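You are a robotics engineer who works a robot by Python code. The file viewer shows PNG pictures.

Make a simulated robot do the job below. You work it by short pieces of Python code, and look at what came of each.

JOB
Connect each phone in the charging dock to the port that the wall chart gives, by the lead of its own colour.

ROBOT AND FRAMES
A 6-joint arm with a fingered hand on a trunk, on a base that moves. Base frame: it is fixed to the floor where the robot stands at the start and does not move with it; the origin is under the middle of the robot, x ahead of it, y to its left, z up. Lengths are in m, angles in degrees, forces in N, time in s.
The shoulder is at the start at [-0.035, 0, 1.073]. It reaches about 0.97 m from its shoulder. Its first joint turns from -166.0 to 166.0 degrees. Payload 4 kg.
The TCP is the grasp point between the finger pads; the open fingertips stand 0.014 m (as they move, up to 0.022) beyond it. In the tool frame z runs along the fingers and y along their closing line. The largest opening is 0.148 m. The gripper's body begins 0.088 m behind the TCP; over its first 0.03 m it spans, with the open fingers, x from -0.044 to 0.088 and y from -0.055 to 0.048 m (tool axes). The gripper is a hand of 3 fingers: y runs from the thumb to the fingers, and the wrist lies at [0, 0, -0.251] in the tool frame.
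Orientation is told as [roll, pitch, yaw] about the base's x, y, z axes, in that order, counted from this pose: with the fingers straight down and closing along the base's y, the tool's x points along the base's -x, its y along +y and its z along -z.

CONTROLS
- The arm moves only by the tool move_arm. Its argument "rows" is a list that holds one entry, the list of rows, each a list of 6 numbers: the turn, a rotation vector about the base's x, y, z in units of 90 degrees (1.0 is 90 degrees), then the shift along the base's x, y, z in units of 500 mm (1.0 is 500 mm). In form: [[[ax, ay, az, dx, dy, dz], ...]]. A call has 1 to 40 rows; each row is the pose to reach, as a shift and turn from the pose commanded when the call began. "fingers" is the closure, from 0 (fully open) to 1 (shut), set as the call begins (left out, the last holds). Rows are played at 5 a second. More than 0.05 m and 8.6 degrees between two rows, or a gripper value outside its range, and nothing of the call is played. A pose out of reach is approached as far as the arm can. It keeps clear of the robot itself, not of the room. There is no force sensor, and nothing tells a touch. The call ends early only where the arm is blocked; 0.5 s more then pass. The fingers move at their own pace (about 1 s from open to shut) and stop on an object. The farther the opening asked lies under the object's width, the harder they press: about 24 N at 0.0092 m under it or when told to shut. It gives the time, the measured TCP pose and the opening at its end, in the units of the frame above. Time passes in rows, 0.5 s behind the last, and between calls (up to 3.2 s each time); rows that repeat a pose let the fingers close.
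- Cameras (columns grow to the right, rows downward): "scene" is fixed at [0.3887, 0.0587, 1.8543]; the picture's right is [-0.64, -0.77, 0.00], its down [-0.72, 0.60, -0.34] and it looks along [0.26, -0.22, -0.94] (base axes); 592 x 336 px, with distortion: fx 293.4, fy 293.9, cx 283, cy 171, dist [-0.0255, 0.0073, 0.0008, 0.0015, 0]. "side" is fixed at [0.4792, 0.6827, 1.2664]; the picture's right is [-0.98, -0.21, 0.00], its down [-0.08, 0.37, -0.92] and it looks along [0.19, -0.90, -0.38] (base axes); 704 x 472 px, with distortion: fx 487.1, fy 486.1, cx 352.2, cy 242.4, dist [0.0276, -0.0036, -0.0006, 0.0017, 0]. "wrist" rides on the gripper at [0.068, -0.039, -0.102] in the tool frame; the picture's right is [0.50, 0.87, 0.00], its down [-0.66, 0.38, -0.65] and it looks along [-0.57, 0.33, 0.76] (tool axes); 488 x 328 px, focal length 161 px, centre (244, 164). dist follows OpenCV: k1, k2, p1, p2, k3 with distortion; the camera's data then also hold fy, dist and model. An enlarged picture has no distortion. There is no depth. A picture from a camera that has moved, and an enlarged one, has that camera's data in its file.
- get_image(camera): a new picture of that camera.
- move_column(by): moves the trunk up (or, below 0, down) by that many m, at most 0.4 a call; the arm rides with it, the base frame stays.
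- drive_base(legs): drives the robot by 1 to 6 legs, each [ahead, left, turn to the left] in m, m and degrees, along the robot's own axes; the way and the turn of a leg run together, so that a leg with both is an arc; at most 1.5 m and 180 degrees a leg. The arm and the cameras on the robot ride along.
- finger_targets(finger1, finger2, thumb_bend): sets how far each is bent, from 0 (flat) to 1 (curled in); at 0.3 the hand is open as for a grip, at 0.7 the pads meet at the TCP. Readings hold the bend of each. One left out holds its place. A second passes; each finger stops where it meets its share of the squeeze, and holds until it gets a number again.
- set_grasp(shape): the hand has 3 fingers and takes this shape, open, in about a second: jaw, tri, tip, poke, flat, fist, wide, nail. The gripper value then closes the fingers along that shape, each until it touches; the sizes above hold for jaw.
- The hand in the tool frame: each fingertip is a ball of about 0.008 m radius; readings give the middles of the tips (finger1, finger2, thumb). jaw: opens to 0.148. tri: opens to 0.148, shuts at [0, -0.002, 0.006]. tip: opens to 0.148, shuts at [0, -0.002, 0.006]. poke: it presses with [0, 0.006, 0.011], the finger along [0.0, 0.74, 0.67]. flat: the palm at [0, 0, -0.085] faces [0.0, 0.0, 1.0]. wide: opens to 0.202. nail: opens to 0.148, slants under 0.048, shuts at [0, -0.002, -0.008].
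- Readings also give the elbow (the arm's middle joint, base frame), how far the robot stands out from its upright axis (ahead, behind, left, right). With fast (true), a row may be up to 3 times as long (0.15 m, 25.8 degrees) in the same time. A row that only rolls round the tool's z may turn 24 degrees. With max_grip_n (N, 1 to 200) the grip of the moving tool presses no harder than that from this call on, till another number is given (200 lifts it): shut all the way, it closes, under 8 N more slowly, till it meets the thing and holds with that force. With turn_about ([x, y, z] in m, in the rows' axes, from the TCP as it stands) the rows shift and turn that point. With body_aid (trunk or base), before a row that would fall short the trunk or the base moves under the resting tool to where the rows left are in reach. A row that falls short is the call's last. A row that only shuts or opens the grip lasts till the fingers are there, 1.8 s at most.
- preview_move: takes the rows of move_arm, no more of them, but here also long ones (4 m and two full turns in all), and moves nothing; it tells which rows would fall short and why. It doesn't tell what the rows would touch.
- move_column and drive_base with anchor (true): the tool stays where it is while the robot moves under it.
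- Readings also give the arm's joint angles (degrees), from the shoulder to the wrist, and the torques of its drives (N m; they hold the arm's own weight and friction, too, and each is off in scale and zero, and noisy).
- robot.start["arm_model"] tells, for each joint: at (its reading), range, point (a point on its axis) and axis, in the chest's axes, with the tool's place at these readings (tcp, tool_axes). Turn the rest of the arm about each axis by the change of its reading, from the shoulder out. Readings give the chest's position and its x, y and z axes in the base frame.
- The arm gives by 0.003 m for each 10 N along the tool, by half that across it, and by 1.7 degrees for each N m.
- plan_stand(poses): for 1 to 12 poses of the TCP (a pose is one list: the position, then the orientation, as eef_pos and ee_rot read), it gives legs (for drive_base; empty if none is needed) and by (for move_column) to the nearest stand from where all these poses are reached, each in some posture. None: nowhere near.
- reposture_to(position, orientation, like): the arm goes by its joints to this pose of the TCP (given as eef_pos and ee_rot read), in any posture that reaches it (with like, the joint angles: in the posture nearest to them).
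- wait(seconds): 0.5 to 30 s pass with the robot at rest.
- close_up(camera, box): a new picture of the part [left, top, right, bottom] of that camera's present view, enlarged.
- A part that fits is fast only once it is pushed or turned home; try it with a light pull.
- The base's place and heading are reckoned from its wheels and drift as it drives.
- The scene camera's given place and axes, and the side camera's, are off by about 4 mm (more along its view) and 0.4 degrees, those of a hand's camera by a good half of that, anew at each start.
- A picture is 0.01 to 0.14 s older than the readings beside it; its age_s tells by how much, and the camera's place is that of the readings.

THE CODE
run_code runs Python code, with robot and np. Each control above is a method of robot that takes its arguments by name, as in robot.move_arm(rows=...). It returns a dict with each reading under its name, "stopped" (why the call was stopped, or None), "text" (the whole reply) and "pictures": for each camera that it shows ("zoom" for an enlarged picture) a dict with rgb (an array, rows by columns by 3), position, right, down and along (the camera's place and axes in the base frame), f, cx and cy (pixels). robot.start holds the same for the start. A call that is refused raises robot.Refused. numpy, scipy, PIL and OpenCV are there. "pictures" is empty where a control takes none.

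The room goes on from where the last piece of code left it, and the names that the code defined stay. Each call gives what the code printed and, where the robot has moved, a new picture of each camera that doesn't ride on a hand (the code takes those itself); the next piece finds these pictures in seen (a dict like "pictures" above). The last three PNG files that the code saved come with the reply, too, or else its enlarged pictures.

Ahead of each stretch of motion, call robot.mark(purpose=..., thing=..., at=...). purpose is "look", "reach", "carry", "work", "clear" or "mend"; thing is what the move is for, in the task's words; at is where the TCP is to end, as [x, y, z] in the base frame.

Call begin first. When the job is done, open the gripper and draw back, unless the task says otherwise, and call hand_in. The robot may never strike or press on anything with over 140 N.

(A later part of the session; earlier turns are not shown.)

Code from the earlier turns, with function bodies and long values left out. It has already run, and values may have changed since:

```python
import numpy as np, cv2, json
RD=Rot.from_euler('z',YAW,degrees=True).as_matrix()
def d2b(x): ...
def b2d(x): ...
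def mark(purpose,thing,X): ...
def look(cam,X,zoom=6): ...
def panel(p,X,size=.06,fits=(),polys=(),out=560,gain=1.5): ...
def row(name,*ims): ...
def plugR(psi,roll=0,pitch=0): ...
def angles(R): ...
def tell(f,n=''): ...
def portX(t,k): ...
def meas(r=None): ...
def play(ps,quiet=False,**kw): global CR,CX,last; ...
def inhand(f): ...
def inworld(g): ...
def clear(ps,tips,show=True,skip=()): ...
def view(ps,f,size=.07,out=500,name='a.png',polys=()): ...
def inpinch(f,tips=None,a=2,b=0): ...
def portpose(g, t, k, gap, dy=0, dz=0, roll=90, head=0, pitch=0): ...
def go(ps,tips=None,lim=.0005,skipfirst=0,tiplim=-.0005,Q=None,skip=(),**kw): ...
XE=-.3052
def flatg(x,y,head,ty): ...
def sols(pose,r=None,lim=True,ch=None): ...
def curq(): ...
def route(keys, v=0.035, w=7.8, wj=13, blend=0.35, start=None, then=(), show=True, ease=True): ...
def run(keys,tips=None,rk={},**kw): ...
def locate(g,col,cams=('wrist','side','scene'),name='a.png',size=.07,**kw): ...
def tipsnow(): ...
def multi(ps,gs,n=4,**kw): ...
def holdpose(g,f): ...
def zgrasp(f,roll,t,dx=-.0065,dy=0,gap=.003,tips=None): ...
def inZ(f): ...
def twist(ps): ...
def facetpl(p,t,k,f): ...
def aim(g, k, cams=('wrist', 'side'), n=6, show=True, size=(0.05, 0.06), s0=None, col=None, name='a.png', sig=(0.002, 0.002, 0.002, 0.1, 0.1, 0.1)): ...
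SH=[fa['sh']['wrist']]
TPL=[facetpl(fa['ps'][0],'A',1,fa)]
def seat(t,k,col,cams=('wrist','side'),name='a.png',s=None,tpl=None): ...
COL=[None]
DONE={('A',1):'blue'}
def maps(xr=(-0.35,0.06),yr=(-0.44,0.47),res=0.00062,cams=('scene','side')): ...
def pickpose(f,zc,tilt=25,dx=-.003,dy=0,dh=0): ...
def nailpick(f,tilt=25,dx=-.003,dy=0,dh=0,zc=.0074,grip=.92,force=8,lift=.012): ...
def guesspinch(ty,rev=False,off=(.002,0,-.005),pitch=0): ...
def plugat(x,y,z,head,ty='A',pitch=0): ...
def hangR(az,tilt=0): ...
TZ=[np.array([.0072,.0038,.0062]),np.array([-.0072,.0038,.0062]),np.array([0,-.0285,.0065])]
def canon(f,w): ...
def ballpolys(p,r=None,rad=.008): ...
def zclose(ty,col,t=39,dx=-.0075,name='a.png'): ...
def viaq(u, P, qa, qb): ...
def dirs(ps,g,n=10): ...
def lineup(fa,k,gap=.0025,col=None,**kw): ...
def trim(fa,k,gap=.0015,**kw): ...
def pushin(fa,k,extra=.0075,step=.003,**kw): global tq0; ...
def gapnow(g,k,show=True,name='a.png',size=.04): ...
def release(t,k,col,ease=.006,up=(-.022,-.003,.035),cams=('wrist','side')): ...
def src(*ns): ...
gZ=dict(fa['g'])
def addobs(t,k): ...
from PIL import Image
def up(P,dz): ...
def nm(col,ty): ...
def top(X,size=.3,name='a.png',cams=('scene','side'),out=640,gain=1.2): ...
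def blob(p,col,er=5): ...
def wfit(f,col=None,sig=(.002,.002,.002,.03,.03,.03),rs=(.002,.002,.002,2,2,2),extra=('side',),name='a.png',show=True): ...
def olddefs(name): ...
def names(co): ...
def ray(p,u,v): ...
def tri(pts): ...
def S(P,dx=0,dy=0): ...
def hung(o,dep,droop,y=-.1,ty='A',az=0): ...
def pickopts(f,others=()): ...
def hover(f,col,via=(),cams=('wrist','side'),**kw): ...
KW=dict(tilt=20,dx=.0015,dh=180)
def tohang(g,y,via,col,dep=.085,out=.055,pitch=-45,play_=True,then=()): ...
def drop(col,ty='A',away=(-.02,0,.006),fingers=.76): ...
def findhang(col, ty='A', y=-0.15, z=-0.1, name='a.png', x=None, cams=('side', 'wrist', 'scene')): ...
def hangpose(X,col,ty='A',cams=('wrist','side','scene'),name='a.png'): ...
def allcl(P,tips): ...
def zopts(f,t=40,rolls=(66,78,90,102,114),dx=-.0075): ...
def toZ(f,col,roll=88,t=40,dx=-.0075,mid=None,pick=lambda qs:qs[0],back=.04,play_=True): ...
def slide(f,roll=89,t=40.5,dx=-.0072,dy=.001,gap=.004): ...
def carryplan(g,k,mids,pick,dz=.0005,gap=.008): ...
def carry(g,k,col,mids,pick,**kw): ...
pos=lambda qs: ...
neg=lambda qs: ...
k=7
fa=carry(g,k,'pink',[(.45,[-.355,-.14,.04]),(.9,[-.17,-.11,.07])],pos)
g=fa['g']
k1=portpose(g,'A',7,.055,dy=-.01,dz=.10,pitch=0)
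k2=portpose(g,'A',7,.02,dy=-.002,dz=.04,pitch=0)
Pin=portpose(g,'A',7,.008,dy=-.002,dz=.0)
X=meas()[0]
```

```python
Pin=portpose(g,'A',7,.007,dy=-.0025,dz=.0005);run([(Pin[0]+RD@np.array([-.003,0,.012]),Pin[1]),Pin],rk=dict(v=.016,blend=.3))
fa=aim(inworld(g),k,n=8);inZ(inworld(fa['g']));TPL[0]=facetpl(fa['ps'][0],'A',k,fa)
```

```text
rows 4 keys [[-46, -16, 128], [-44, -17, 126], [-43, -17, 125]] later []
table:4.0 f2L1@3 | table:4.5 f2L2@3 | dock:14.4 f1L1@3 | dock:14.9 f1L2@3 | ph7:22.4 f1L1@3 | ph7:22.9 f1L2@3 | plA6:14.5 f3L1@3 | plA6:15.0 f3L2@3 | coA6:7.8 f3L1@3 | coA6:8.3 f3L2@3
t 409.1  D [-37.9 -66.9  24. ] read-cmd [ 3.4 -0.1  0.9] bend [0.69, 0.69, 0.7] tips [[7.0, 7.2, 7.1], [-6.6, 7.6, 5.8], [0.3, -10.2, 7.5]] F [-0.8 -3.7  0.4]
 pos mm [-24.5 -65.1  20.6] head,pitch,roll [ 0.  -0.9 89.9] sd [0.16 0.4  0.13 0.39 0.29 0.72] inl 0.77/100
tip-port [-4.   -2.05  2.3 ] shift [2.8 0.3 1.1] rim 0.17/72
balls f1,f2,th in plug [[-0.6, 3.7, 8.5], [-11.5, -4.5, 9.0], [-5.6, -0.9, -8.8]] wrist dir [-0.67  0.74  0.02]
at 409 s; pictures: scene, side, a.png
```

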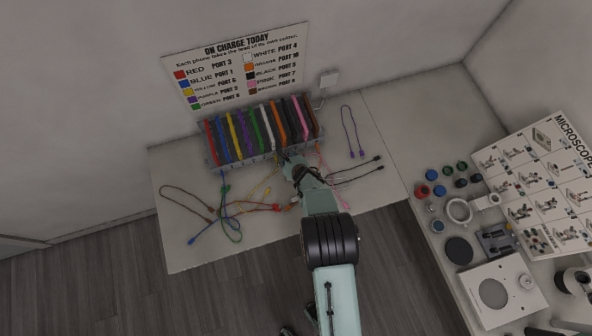

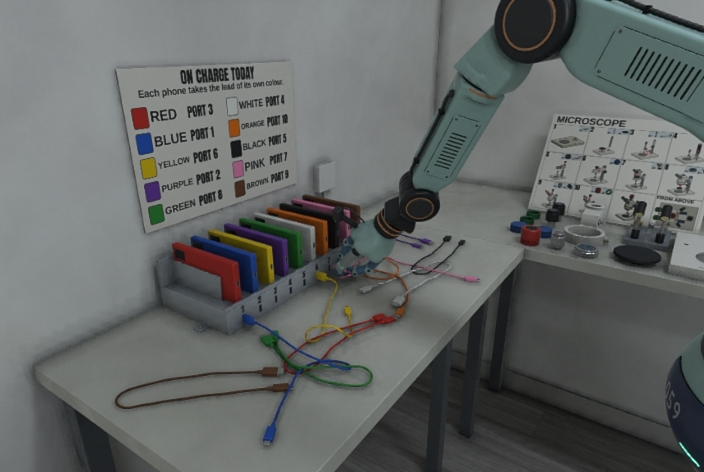

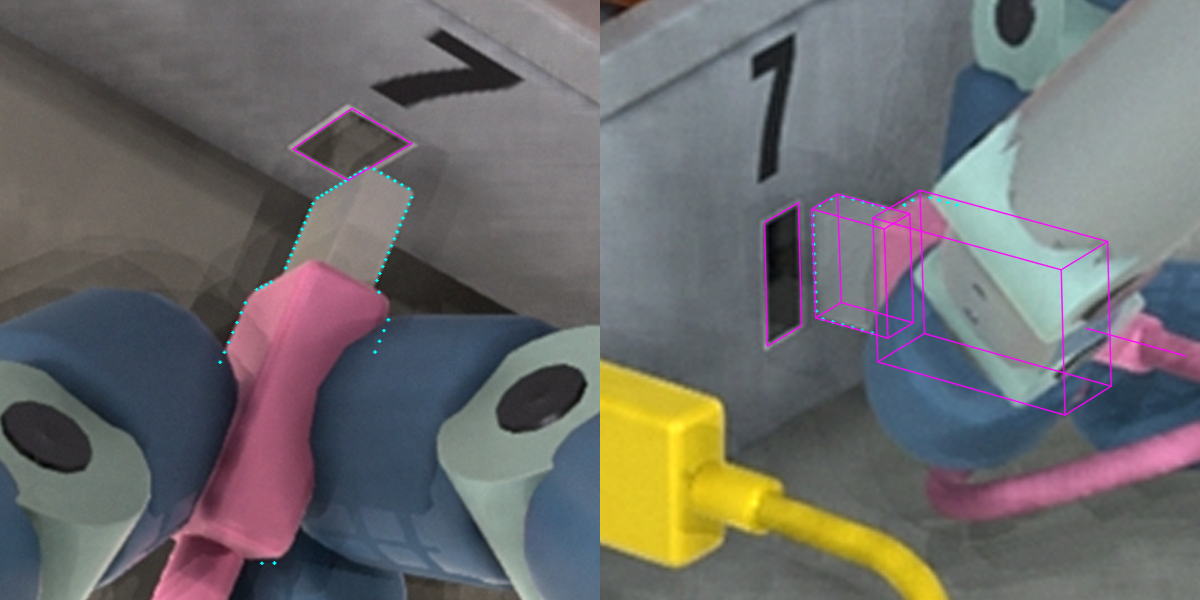

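```python
fa=lineup(fa,k,n=8)
```

```text
table:0.9 f2L1@0 | table:1.4 f2L2@0 | dock:13.2 f1L1@0 | dock:13.7 f1L2@0 | ph7:20.9 f1L1@0 | ph7:21.4 f1L2@0 | plA6:12.0 f3L1@0 | plA6:12.5 f3L2@0 | coA6:4.8 f3L1@0 | coA6:5.3 f3L2@0
 pos mm [-23.1 -63.9  18. ] head,pitch,roll [-0.1 -0.5 90.1] sd [0.16 0.4  0.13 0.4  0.28 0.8 ] inl 0.80/99
tip-port [-2.61 -0.89 -0.14] shift [ 2.7 -0.6  1.2] rim 0.24/46
at 410 s; pictures: scene, side, a.png
```

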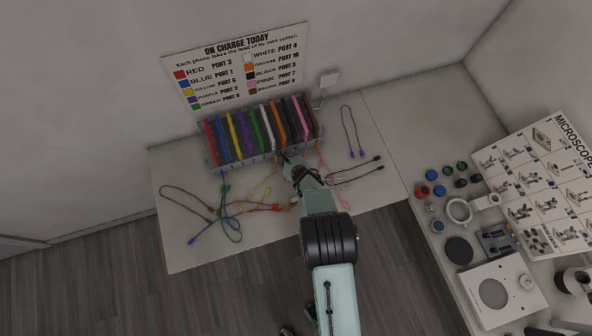

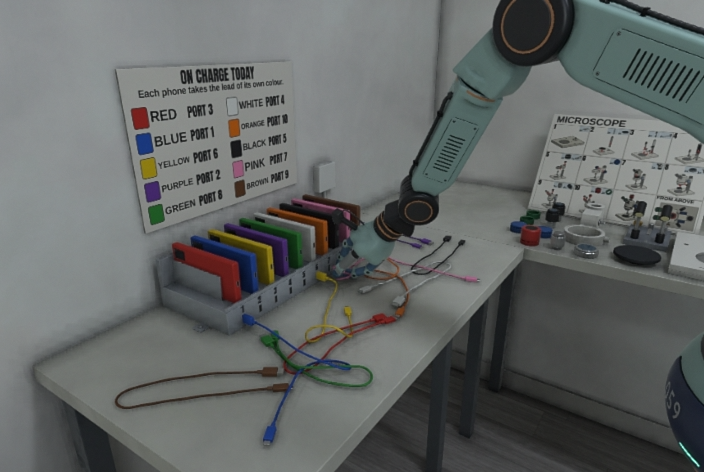

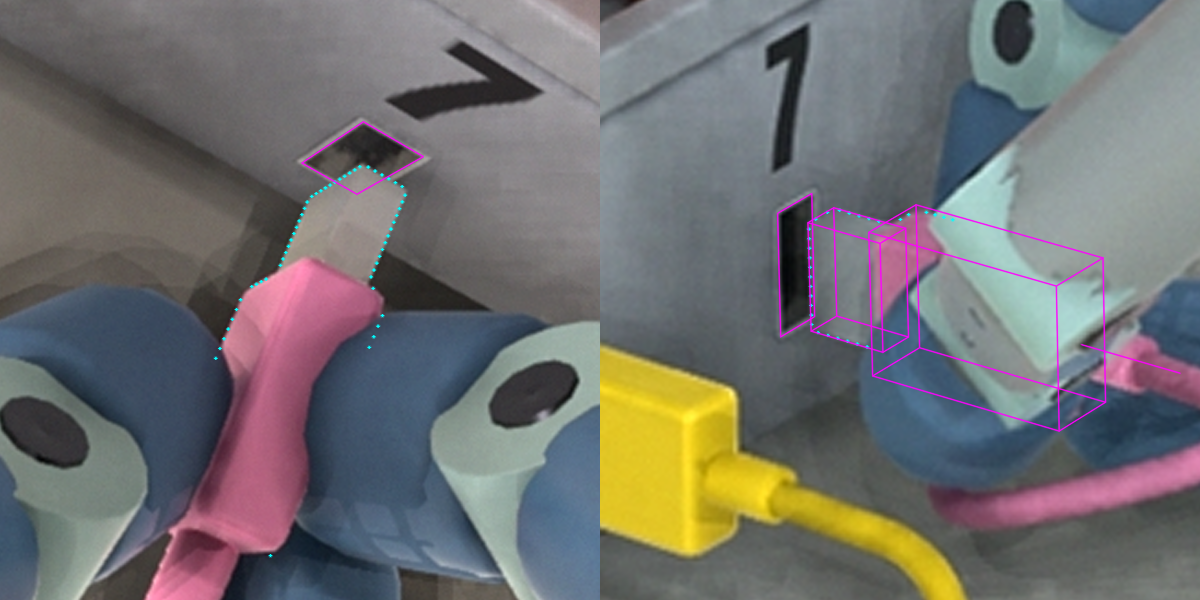

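```python
mark('work',nm('pink','A'),meas()[0]+RD[:,0]*.012);h=pushin(fa,k)
```

```text
t 411.4  D [-17.4 -63.9  21.3] read-cmd [-5.2 -1.3  0. ] bend [0.7, 0.69, 0.68] tips [[5.4, 6.4, 4.7], [-8.8, 3.6, 6.4], [0.1, -13.0, 7.1]] F [-14.1  -0.4  -2.7]
tip-port [ 3.8  0.2 -1.5] rough 3.9 [-7.4  1.  90.2] shift [-7.1  0.1 -0.5] inl 0.58/38 ncc 0.97/3091
balls f1,f2,th in plug [[0.7, 4.8, 9.9], [-9.2, -5.8, 8.4], [-4.5, -0.2, -9.0]] wrist dir [-0.65  0.75  0.11]
at 411 s; pictures: scene, side, a.png
```

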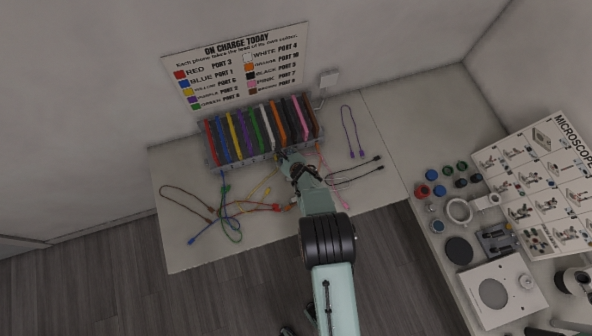

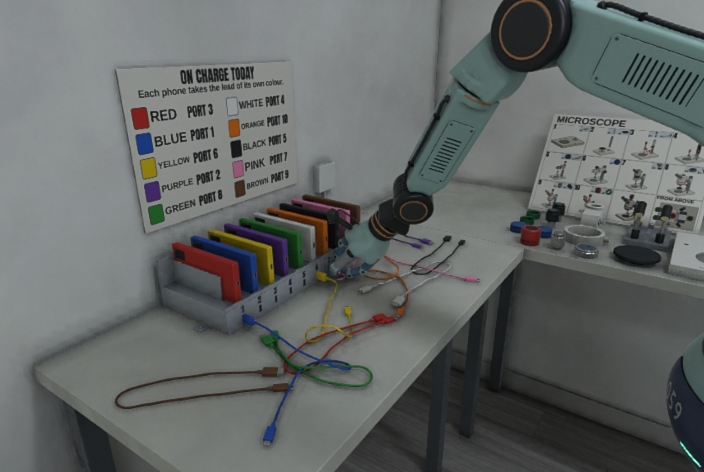

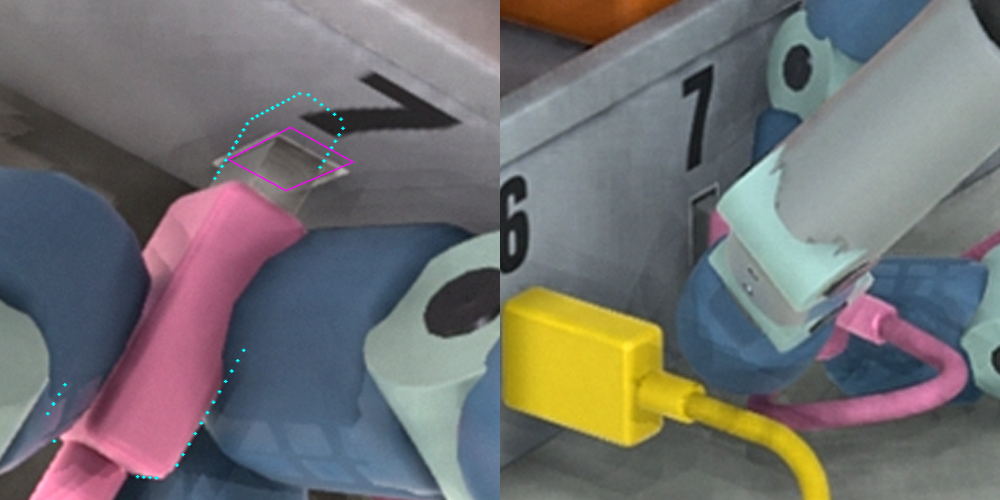

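```python
X0,R0c=meas();play([(X0+RD@np.array([-.004,0,0]),R0c),(X0+RD@np.array([-.0075,0,0]),R0c)]);SH[0]=SH[0]+RD@np.array([.005,0,0]);h=gapnow(h['g'],k);inZ(inworld(h['g']))
```

```text
t 412.0  D [-24.9 -63.9  21.3] read-cmd [-0.4 -0.4 -1.1] bend [0.7, 0.69, 0.68] tips [[6.0, 5.6, 5.3], [-7.9, 4.8, 7.0], [0.1, -13.0, 7.1]] F [-5.1 -1.2 -1.3]
tip-port [ 5.7 -0.2 -0.7] rough 5.1 [-6.1  0.9 90.2] shift [ 0.9 -0.4  0.6] inl 0.77/35 ncc 0.93/7496
balls f1,f2,th in plug [[-0.1, 5.1, 8.8], [-9.5, -5.4, 9.0], [-5.7, 0.1, -9.4]] wrist dir [-0.65  0.75  0.09]
at 412 s; pictures: scene, side, a.png
```

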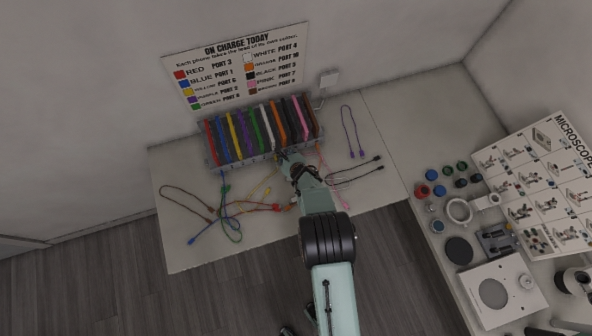

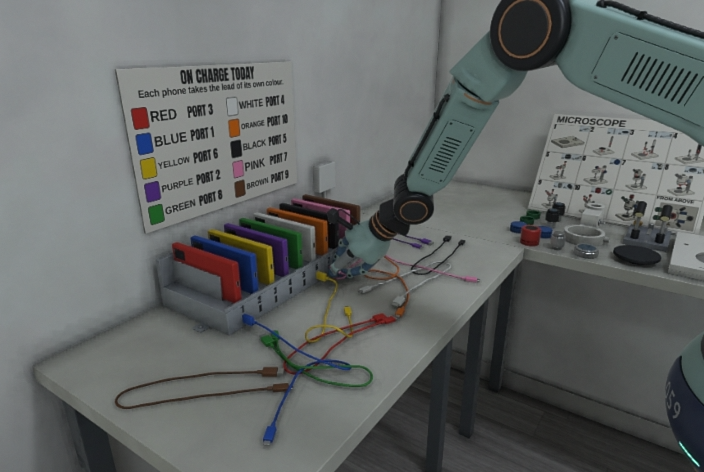

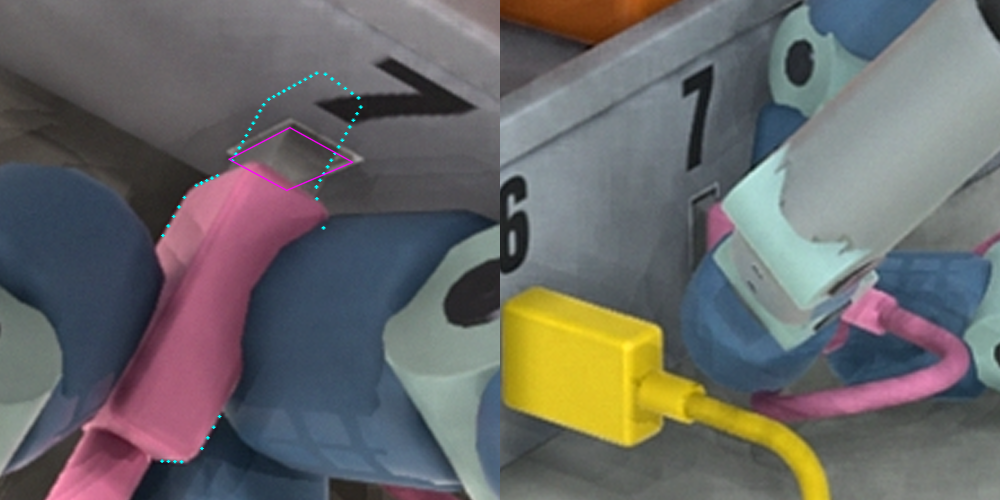

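```python
X0,R0c=meas();play([(X0+RD@np.array(d),R0c) for d in ([0,-.0015,.0003],[.001,-.0026,.0005],[.004,-.0026,.0005],[.007,-.0026,.0005],[.009,-.0026,.0005])]);SH[0]=SH[0]+RD@np.array([-.005,0,0]);h=gapnow(h['g'],k);inZ(inworld(h['g']))
```

```text
t 413.4  D [-15.9 -66.5  21.8] read-cmd [-2.2  1.3  1.1] bend [0.69, 0.68, 0.7] tips [[5.5, 6.6, 7.4], [-9.1, 7.5, 6.8], [0.6, -11.0, 9.1]] F [-9.7  2.1 -0.7]
tip-port [10.1  0.2 -0.1] rough 9.8 [-0.8  0.3 91.4] shift [-1.3  1.3  1. ] inl 0.72/29 ncc 0.95/3577
balls f1,f2,th in plug [[2.5, 3.4, 9.0], [-8.7, -5.9, 10.4], [-0.6, -1.3, -8.4]] wrist dir [-0.67  0.74  0.02]
at 413 s; pictures: scene, side, a.png
```

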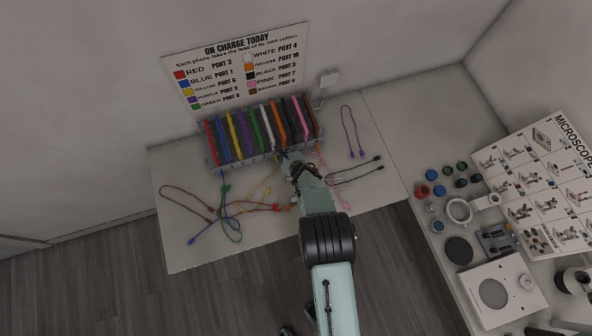

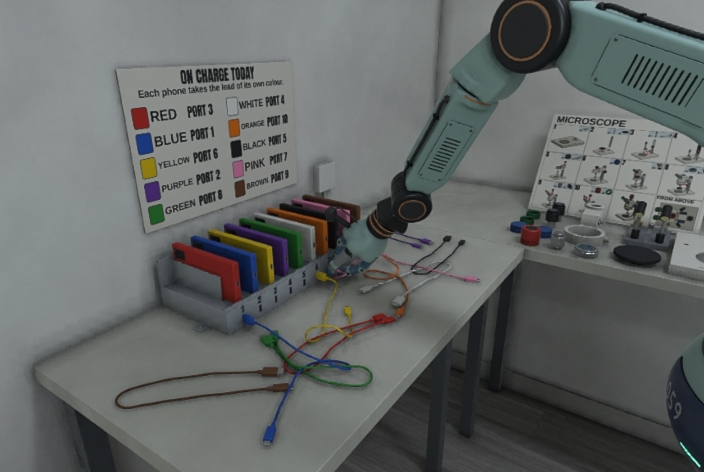

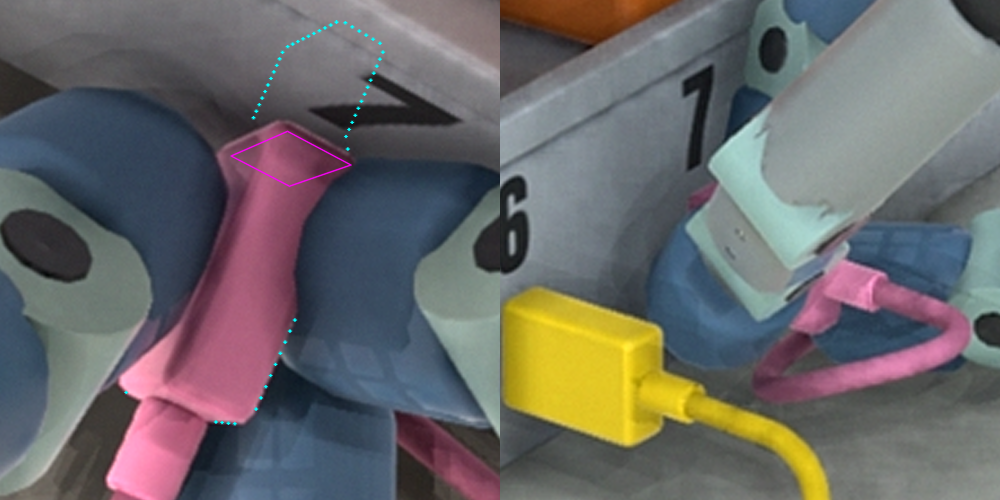

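```python
def finish(t,k,col,**kw):
    fs=release(t,k,col,**kw);DONE[(t,k)]=col;addobs(t,k);Image.open('a.png').save('c.png');maps();return fs
fs=finish('A',7,'pink',ease=.0045)
```

```text
dock:-1.5 f1L1@0 | dock:-1.0 f1L2@0 | ph7:10.7 f1L1@0 | ph7:11.2 f1L2@0 | plA6:-1.4 f3L1@0 | plA6:-0.9 f3L2@0 | coA6:0.9 f3L1@0 | coA6:1.4 f3L2@0
  shift [2.4 0.5 1. ] ncc 0.97/6550
seat A 7 depth 8.9 of 9.0 [-0.   0.3] [-4.9 -0.2 90.9] inl 0.88/102 [[-0.1, -0.1, 0.1]] rough [ 8.2 -0.1  0.4]
at 417 s; pictures: scene, side, c.png, a.png, b.png
```

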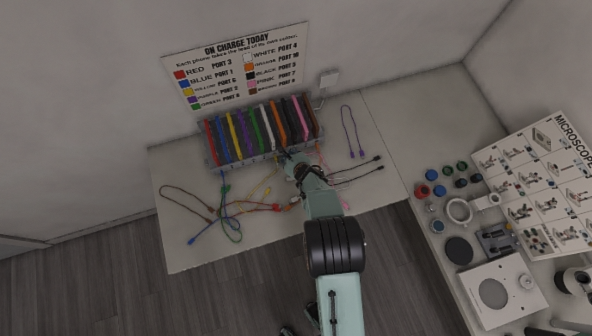

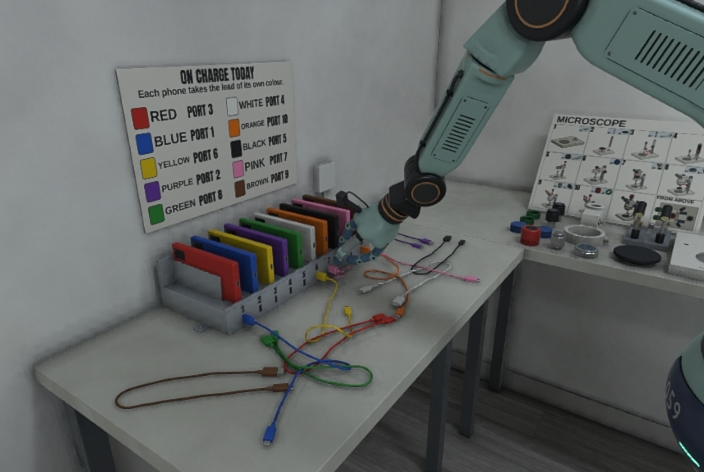

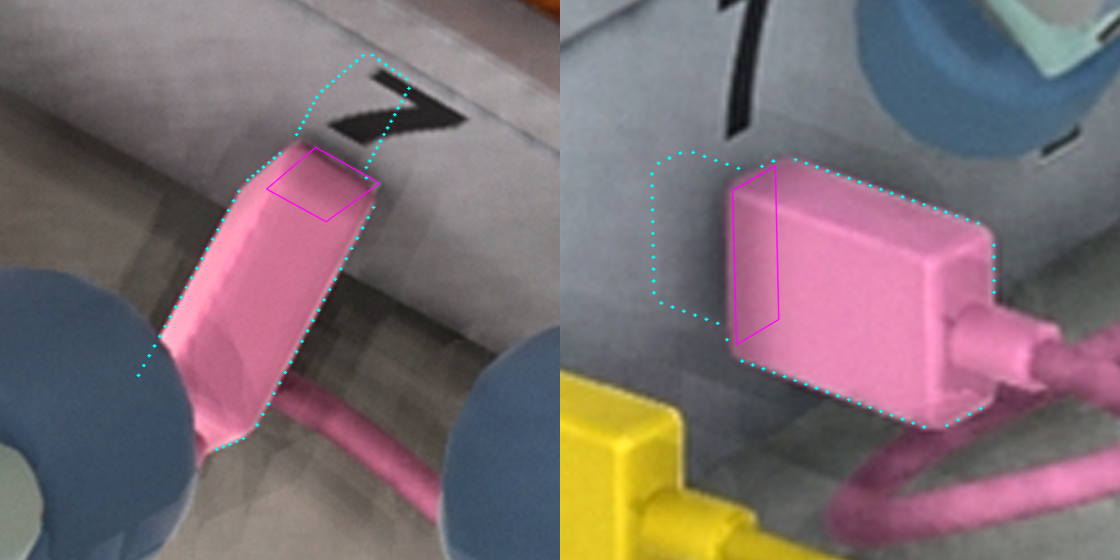

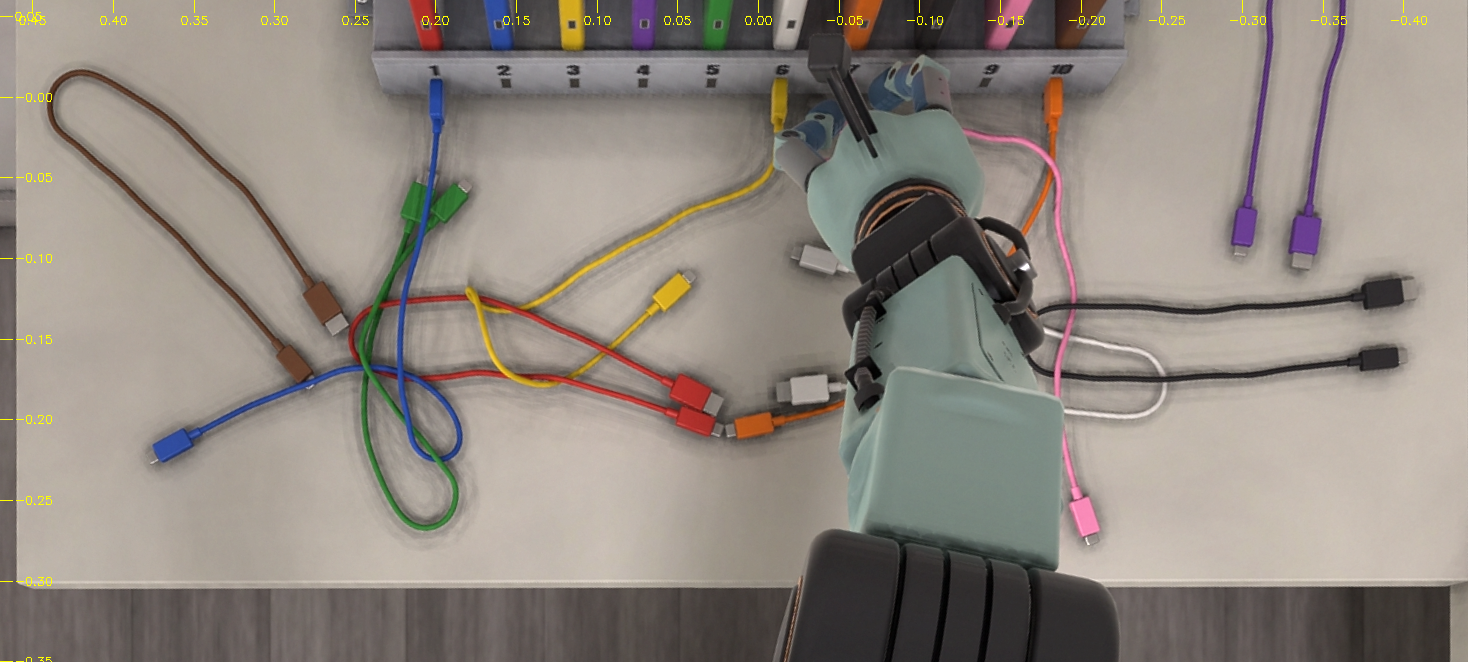

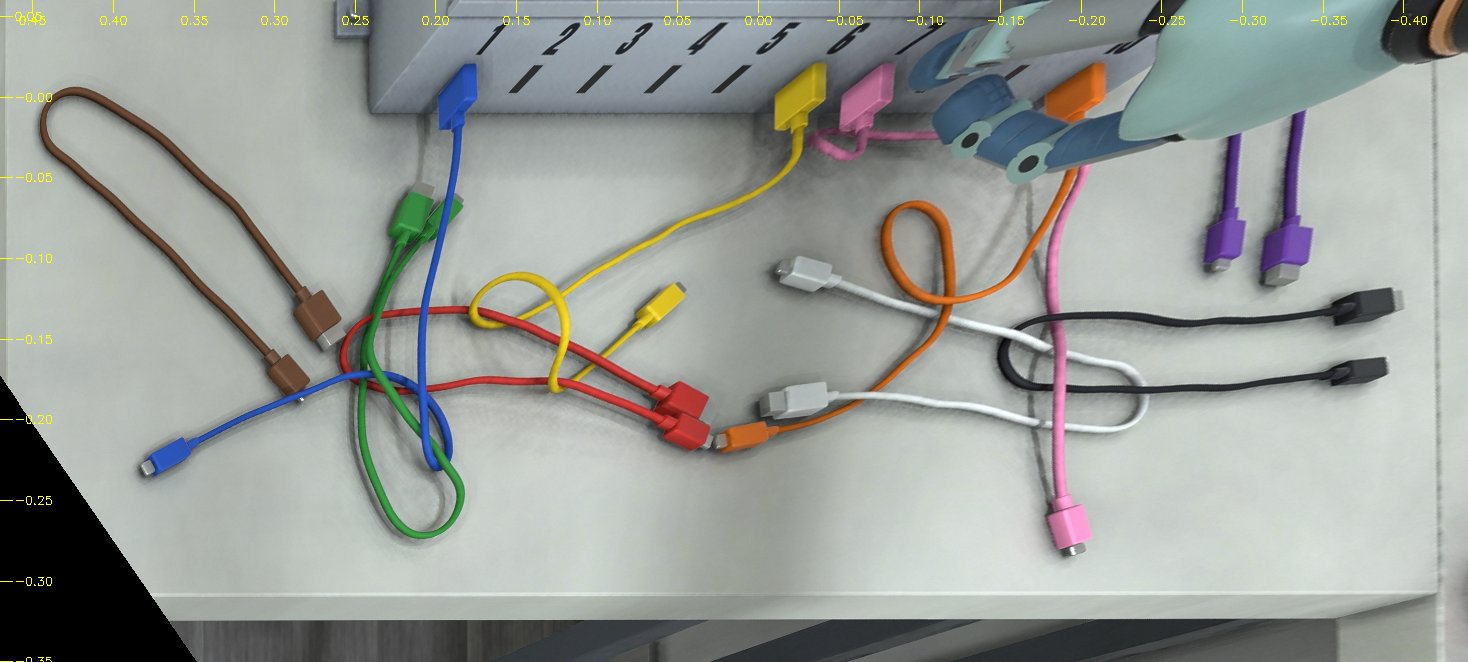

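```python
ims=[]
for kk in (1,6,7,10):
    COL[0]=DONE[('A',kk)];f_=seat('A',kk,DONE[('A',kk)],cams=('side',),name='a.png');ims.append(np.array(Image.open('a.png').resize((420,420))))
row('a.png',*ims)
X=(portX('A',6)+portX('A',7))/2-RD[:,0]*.01;row('b.png',panel(look('wrist',X,3),X,.09,out=900,gain=2))
```

```text
seat A 1 depth 9.4 of 9.0 [0.3 0.1] [ 0.1 -1.2 86.4] inl 0.90/58 [] rough [ 9.1 -0.2 -0.3]
seat A 6 depth 9.1 of 9.0 [-0.4  0. ] [-2.7 -0.9 91.6] inl 0.91/54 [] rough [ 9.1 -0.9 -0.1]
seat A 7 depth 9.1 of 9.0 [0.4 0.6] [-2.7  1.2 87.4] inl 0.80/54 [] rough [8.4 0.4 0.6]
seat A 10 depth 9.1 of 9.0 [-0.1  0.3] [-1.5 -0.3 88.8] inl 0.92/26 [] rough [8.1 0.1 0.1]
at 417 s; pictures: a.png, b.png
```

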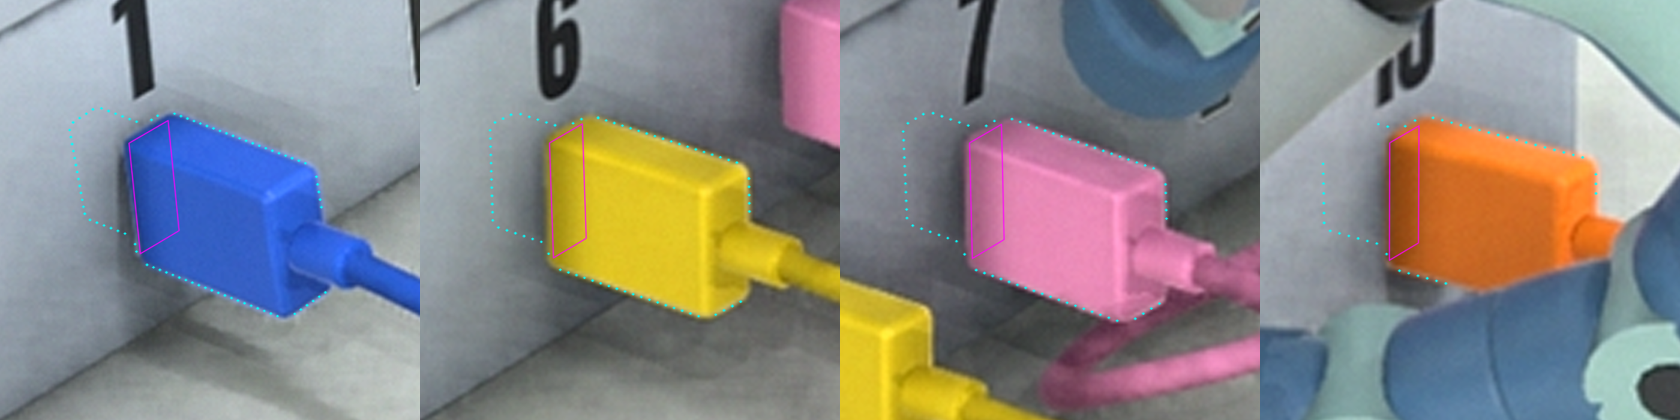

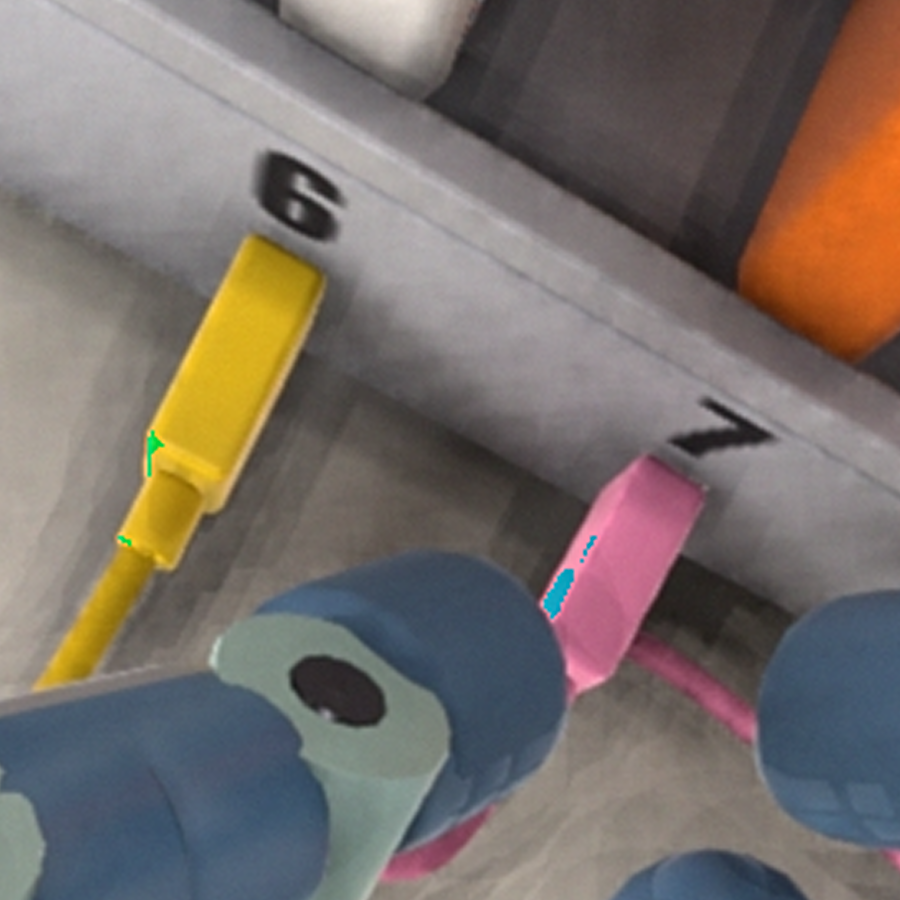

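```python
COL[0]='black';f=locate(flatg(-.122,-.385,-84,'A'),'black',cams=('side','scene'));fc=locate(flatg(-.162,-.382,-88,'C'),'black',cams=('side','scene'),name='b.png')
print(((fc['X']-f['X'])@f['R']*1e3).round(1));pickopts(f,[fc])
gR=None
def gpinch(f,**kw):
    P=pickpose(f,.0074,**kw);return dict(f,X=P[1].T@(f['X']-P[0]),R=P[1].T@f['R'])
gR=gpinch(f,**KW);Hh=holdpose(gR,plugat(XE-.055,-.145,-.08,170,'A',-35))
ZG=zgrasp(canon(dict(hung(.037,.095,80,-.15,az=-22)),-RD[:,1]),88,40,tips=TZ);fp=flatg(-.088,-.342,175,'A')
for d in [(0,0),(0,-.08),(.03,-.08),(0,-.14),(.04,-.14)]:
    print(d,'pick',S(pickpose(f,.024,**KW),*d),'hang',S(Hh,*d)[:1],'Z',S(ZG,*d)[1:],'port',S(portpose(gZ,'A',5,.007),*d),'purple',S(pickpose(fp,.024,**KW),*d)[:1],S(portpose(gZ,'A',2,.007),*d))
```

```text
black pos mm [-125.9 -398.7    3.5] head,pitch,roll [-82.9   0.2  -1.5] sd [0.91 0.29 0.38 1.41 0.62 0.48] inl 0.77/98
   offsets [[0.7, 0.8, -0.2]] inl [0.74, 0.77]
black pos mm [-166.9 -395.5    3.1] head,pitch,roll [-84.2  -0.9   0.1] sd [0.91 0.26 0.37 1.81 0.77 0.53] inl 0.94/83
   offsets [[1.1, 0.2, 0.2]] inl [0.95, 0.94]
[ -8.3 -40.2  -1.3]
20 0 [[53, 79, 34, -14, 52, 120]] [[(-1.1, 'f2L1'), (-3.5, 'f2L1')]]
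20 180 [] [[(0.4, 'f3L1'), (-1.8, 'f3L1')]]
(0, 0) pick [] hang [[55, 75, 132, 160, 85, -128]] Z [[68, 74, 88, -125, -63, -66]] port [[26, 55, 93, 152, 17, -66], [26, 55, 93, -28, -17, 114]] purple [[55, 72, 46, 21, 42, 19]] [[13, 55, 92, 8, -14, 88]]
(0, -0.08) pick [] hang [[37, 77, 136, -5, -93, 59]] Z [[61, 71, 100, -115, -57, -74]] port [[17, 54, 93, -6, -15, 99]] purple [[49, 64, 63, 22, 32, 21]] [[5, 56, 87, -142, 13, -115], [5, 56, 87, 38, -13, 65]]
(0.03, -0.08) pick [] hang [[40, 80, 139, -7, -99, 57]] Z [[64, 71, 105, -115, -56, -78]] port [[17, 52, 100, -4, -19, 97]] purple [[50, 60, 72, 27, 28, 15]] [[4, 54, 94, -149, 17, -107], [4, 54, 94, 31, -17, 73]]
(0, -0.14) pick [] hang [[21, 77, 137, 9, -94, 68]] Z [[55, 69, 107, -105, -55, -80]] port [[11, 55, 91, 13, -14, 85]] purple [[44, 60, 72, 22, 26, 25]] [[-1, 58, 82, -117, 13, -136], [-1, 58, 82, 63, -13, 44]]
(0.04, -0.14) pick [[55, 73, 45, 21, 74, -79], [55, 73, 45, -159, -74, 101]] hang [[21, 82, 141, 10, -103, 70]] Z [[58, 69, 113, -104, -54, -86]] port [[10, 52, 100, 11, -20, 87]] purple [[46, 55, 83, 30, 21, 16]] [[-3, 55, 91, -131, 18, -120], [-3, 55, 91, 49, -18, 60]]
at 417 s; pictures: a.png, b.png
```

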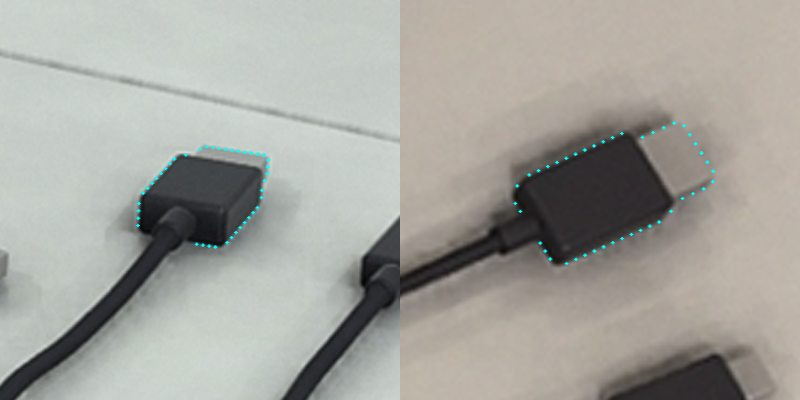

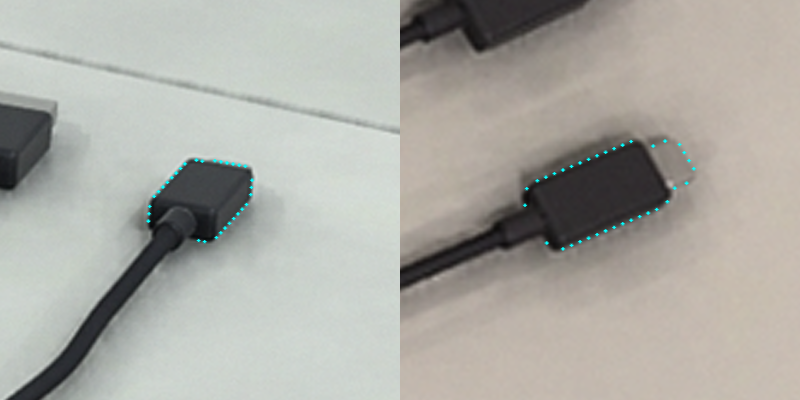

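```python
for o,dep,dr,az in ((.037,.095,80,22),(.037,.095,80,30),(.037,.095,80,10),(.04,.07,72,25)):
    print(o,dep,dr,az);zopts(hung(o,dep,dr,-.28,az=az),rolls=(78,90,102))
KN=dict(tilt=22,dx=-.003);gN=gpinch(f,**KN)
for hd,pt in ((215,0),(210,-20),(205,-45),(205,-60)): print(hd,pt,S(holdpose(gN,plugat(XE-.055,-.285,-.08*min(1,-pt/45),hd,'A',pt))))
```

```text
0.037 0.095 80 22
1 90 (-1.2, 'f2L0', 'table') [[38, 69, 111, -124, 50, 84], [38, 69, 111, 56, -50, -96]] wrist [-0.37 -0.08  0.07]
1 102 (6.7, 'f2L0', 'table') [[42, 68, 117, -143, 53, 88], [42, 68, 117, 37, -53, -92]] wrist [-0.41 -0.1   0.08]
0.037 0.095 80 30
1 90 (5.3, 'f2L0', 'table') [[40, 69, 115, -136, 54, 88], [40, 69, 115, 44, -54, -92]] wrist [-0.4  -0.09  0.07]
1 102 (12.6, 'f2L0', 'table') [[46, 68, 119, -154, 57, 89], [46, 68, 119, 26, -57, -91]] wrist [-0.44 -0.11  0.08]
0.037 0.095 80 10
1 102 (-2.1, 'f2L0', 'table') [[39, 68, 111, -124, 47, 83], [39, 68, 111, 56, -47, -97]] wrist [-0.37 -0.09  0.08]
0.04 0.07 72 25
1 102 (1.9, 'f2L0', 'table') [[41, 64, 118, -137, 51, 76], [41, 64, 118, 43, -51, -104]] wrist [-0.4  -0.09  0.1 ]
215 0 [[53, 52, 98, -27, 37, -163], [53, 52, 98, 153, -37, 17]]
210 -20 [[62, 54, 103, 9, 20, 162]]
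205 -45 [[73, 63, 104, 84, 28, 84], [73, 63, 104, -96, -28, -96]]
205 -60 [[79, 68, 102, 91, 43, 72], [79, 68, 102, -89, -43, -108]]
at 417 s; pictures: none, as the robot has not moved
```

```python
qa=curq();qb=sols(pickpose(f,.045,**KN))[0]
f=hover(f,'black',via=[viaq(.5,[-.09,-.22,.085],qa,qb)],cams=('wrist','side'),**KN)
```

```text
rows 13 keys [[-45, -17, 127], [-31, 17, 125], [-16, 50, 122], [-17, 50, 123]] later []
table:14.7 f3L1@11 | table:3.8 nail3@11
t 420.0  D [-124.6 -409.1   20.8] read-cmd [1.4 1.7 1. ] bend [0.68, 0.67, 0.56] tips [[19.3, 11.0, -7.9], [-19.0, 10.9, -7.6], [-0.4, -22.4, -8.0]] F [ 2.6 -1.3 -8.1]
black pos mm [-128.3 -395.9    4.2] head,pitch,roll [-82.6   0.3   0.2] sd [0.27 0.3  0.47 1.82 0.77 0.52] inl 0.37/129
   offsets [[1.0, 0.2, 0.5]] inl [0.38, 0.37]
at 420 s; pictures: scene, side, a.png
```

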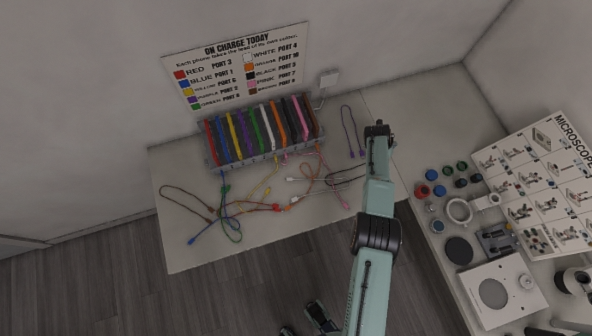

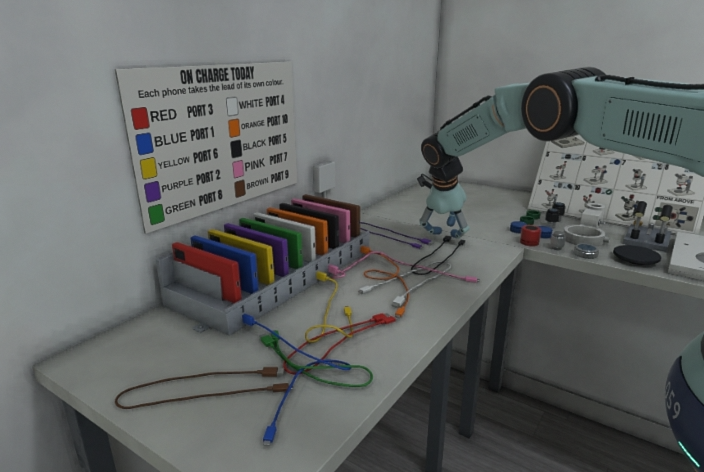

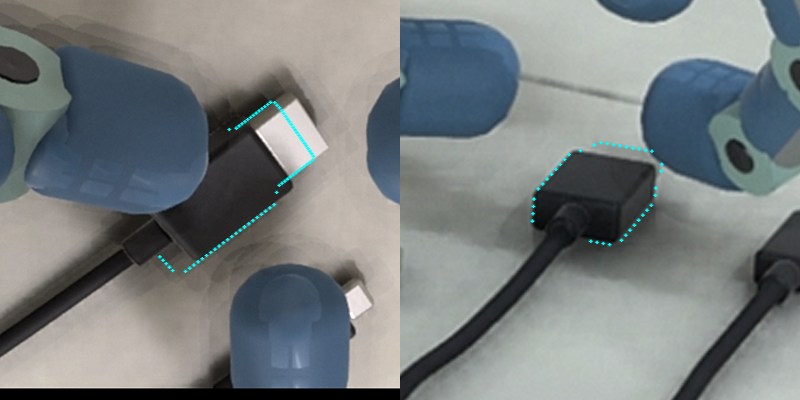

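```python
def flatmulti(f,cams=('wrist','side'),name='a.png',rng=(-.003,0,.003),ps=None):
    ps=ps or [look(c,f['X'],4 if c=='wrist' else 6) for c in cams];d=b2d(f['X']);h_=angles(f['R'])[0];gs=[]
    for a in rng:
        for b in (-.0015,.0015): P=d+RD.T@plugR(h_)@np.array([a,b,0]);gs.append(flatg(P[0],P[1],h_,f['ty']))
    h=multi(ps,gs,n=2,spread=(.0006,2),sig=(.002,.002,.0007,.04,.04,.15),off=.001);tell(h);print((h['O'][1:]@RD*1e3).round(1).tolist());view(ps,h,.07,out=400,name=name);return h
f=flatmulti(f)
```

```text
pos mm [-127.8 -399.     4.4] head,pitch,roll [-82.9  -0.2   0.3] sd [0.1  0.34 0.53 1.77 0.77 0.55] inl 0.45/128
[[1.4, 0.8, -0.6]]
at 420 s; pictures: a.png
```

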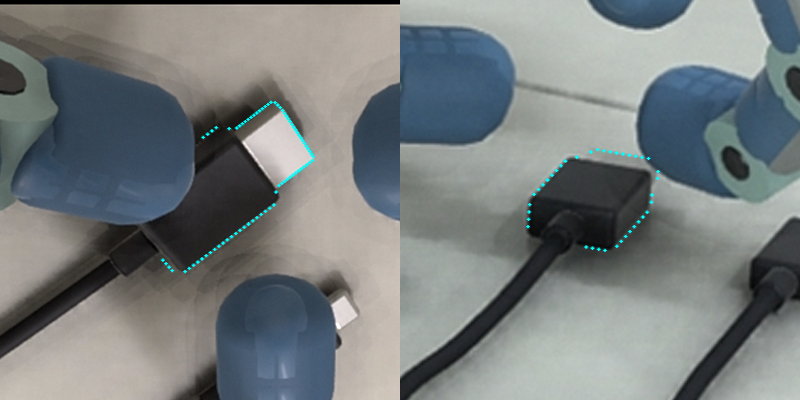

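```python
f=dict(f,X=f['X']+RD@np.array([.0006,0,0]));nailpick(f,**KN)
def heldfit2(ty,col,rev,off,cams=('wrist','side'),name='a.png'):
    COL[0]=col;g=guesspinch(ty,rev,off);ps=[look(c,g['X'],4 if c=='wrist' else 6) for c in cams]
    gs=[dict(g,X=g['X']+g['R']@np.array([a,0,b])) for a in (-.002,0,.002) for b in (-.001,.0015)]
    h=multi(ps,gs,n=2,spread=(.0006,4));tell(h,'held');inpinch(h,a=2,b=1);view(ps,h,.07,out=420,name=name);return h
h=heldfit2('A','black',False,(.002,0,-.007))
```

```text
table:5.0 f3L1@3 | table:-0.8 nail3@3
t 422.2  D [-125.9 -409.3    4.2] read-cmd [2.9 1.5 3.8] bend [0.75, 0.72, 0.58] tips [[8.5, 4.9, -11.9], [-11.4, 9.3, -10.3], [-0.1, -16.8, -8.8]] F [ 2.8  0.2 -3.4]
t 423.4  D [-125.9 -409.3   16.2] read-cmd [2.2 1.  1.1] bend [0.74, 0.71, 0.58] tips [[9.7, 5.2, -9.9], [-14.8, 7.7, -7.9], [-0.6, -16.5, -7.8]] F [ 2.9 -1.7 -7.4]
chord 0.0281
held pos mm [-127.3 -399.1   10.7] head,pitch,roll [-82.3   1.6   4.4] sd [0.1  0.37 0.52 5.39 1.75 1.  ] inl 0.52/67
balls in plug frame [[-0.3, 14.8, 8.3], [-0.8, -13.1, 10.5]] wrist dir [-0.35  0.08  0.93]
at 423 s; pictures: scene, side, a.png
```

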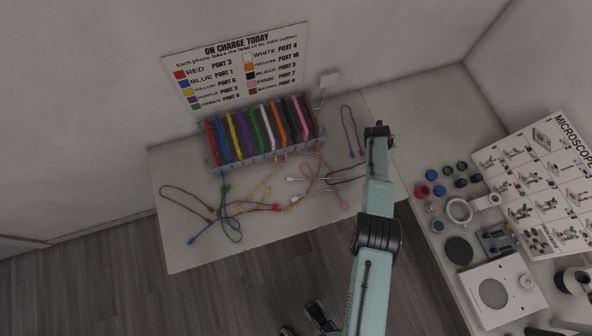

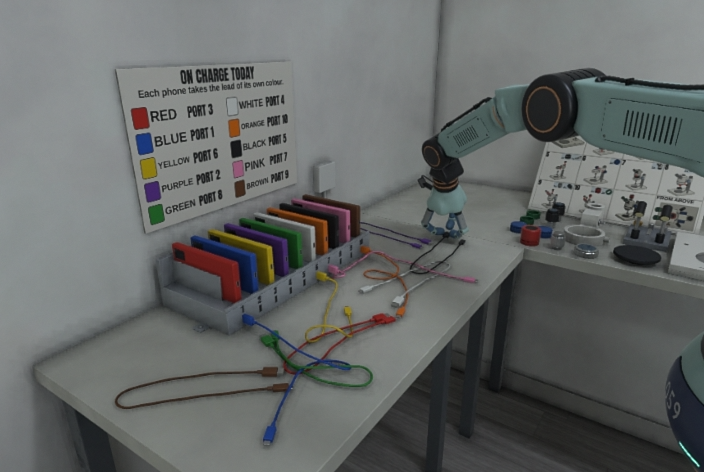

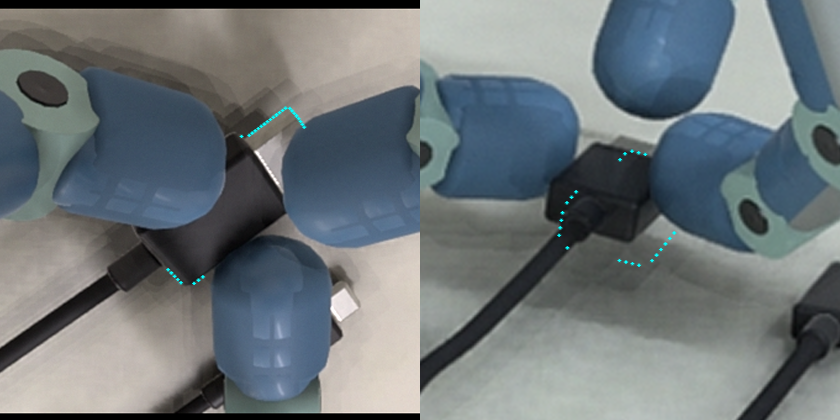

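```python
def tohang2(g,final,mids,col,pick=lambda qs:qs[0],play_=True):
    Pf=holdpose(g,final);qa=curq();qb=pick(sols(Pf));ks=[viaq(u,P,qa,qb) for u,P in mids]+[Pf]
    ps,Q=route(ks,v=.028,blend=.35);print(twist(ps),Q.min(0).round(),Q.max(0).round(),'wrist',b2d(Pf[0]-Pf[1][:,2]*.251).round(3))
    if play_: mark('carry',nm(col,g['ty']),Pf[0]);go(ps,Q=Q,tiplim=-.003,skipfirst=1)
    else: clear(ps,tipsnow());dirs(ps,g)
g=inhand(guesspinch('A',False,(.001,0,-.007)))
tohang2(g,plugat(XE-.052,-.295,-.092,208,'A',-48),[(.1,[-.16,-.385,.04]),(.4,[-.27,-.315,.04]),(.72,[-.355,-.295,.0])],'black',pos)
top(d2b([-.22,-.25,0]),.3)
```

```text
rows 16 keys [[-17, 49, 123], [-7, 48, 119], [21, 42, 108], [51, 37, 96], [77, 32, 86]] later []
(82, 87) [ 53.  53.  41. -15.  32.  86.] [ 75.  74. 100.  77.  49. 122.] wrist [-0.463 -0.35   0.128]
table:11.1 f3L0@11 | table:12.7 f3L2@10 | tab2:1.1 cam@13 | parts:20.3 cam@12
t 427.0  D [-365.1 -299.4  -97.5] read-cmd [2.3 1.8 0.9] bend [0.74, 0.71, 0.59] tips [[9.2, 5.1, -10.0], [-12.9, 7.5, -7.9], [-0.6, -16.5, -7.8]] F [ 0.2 -3.7 -1.2]
at 427 s; pictures: scene, side, a.png
```

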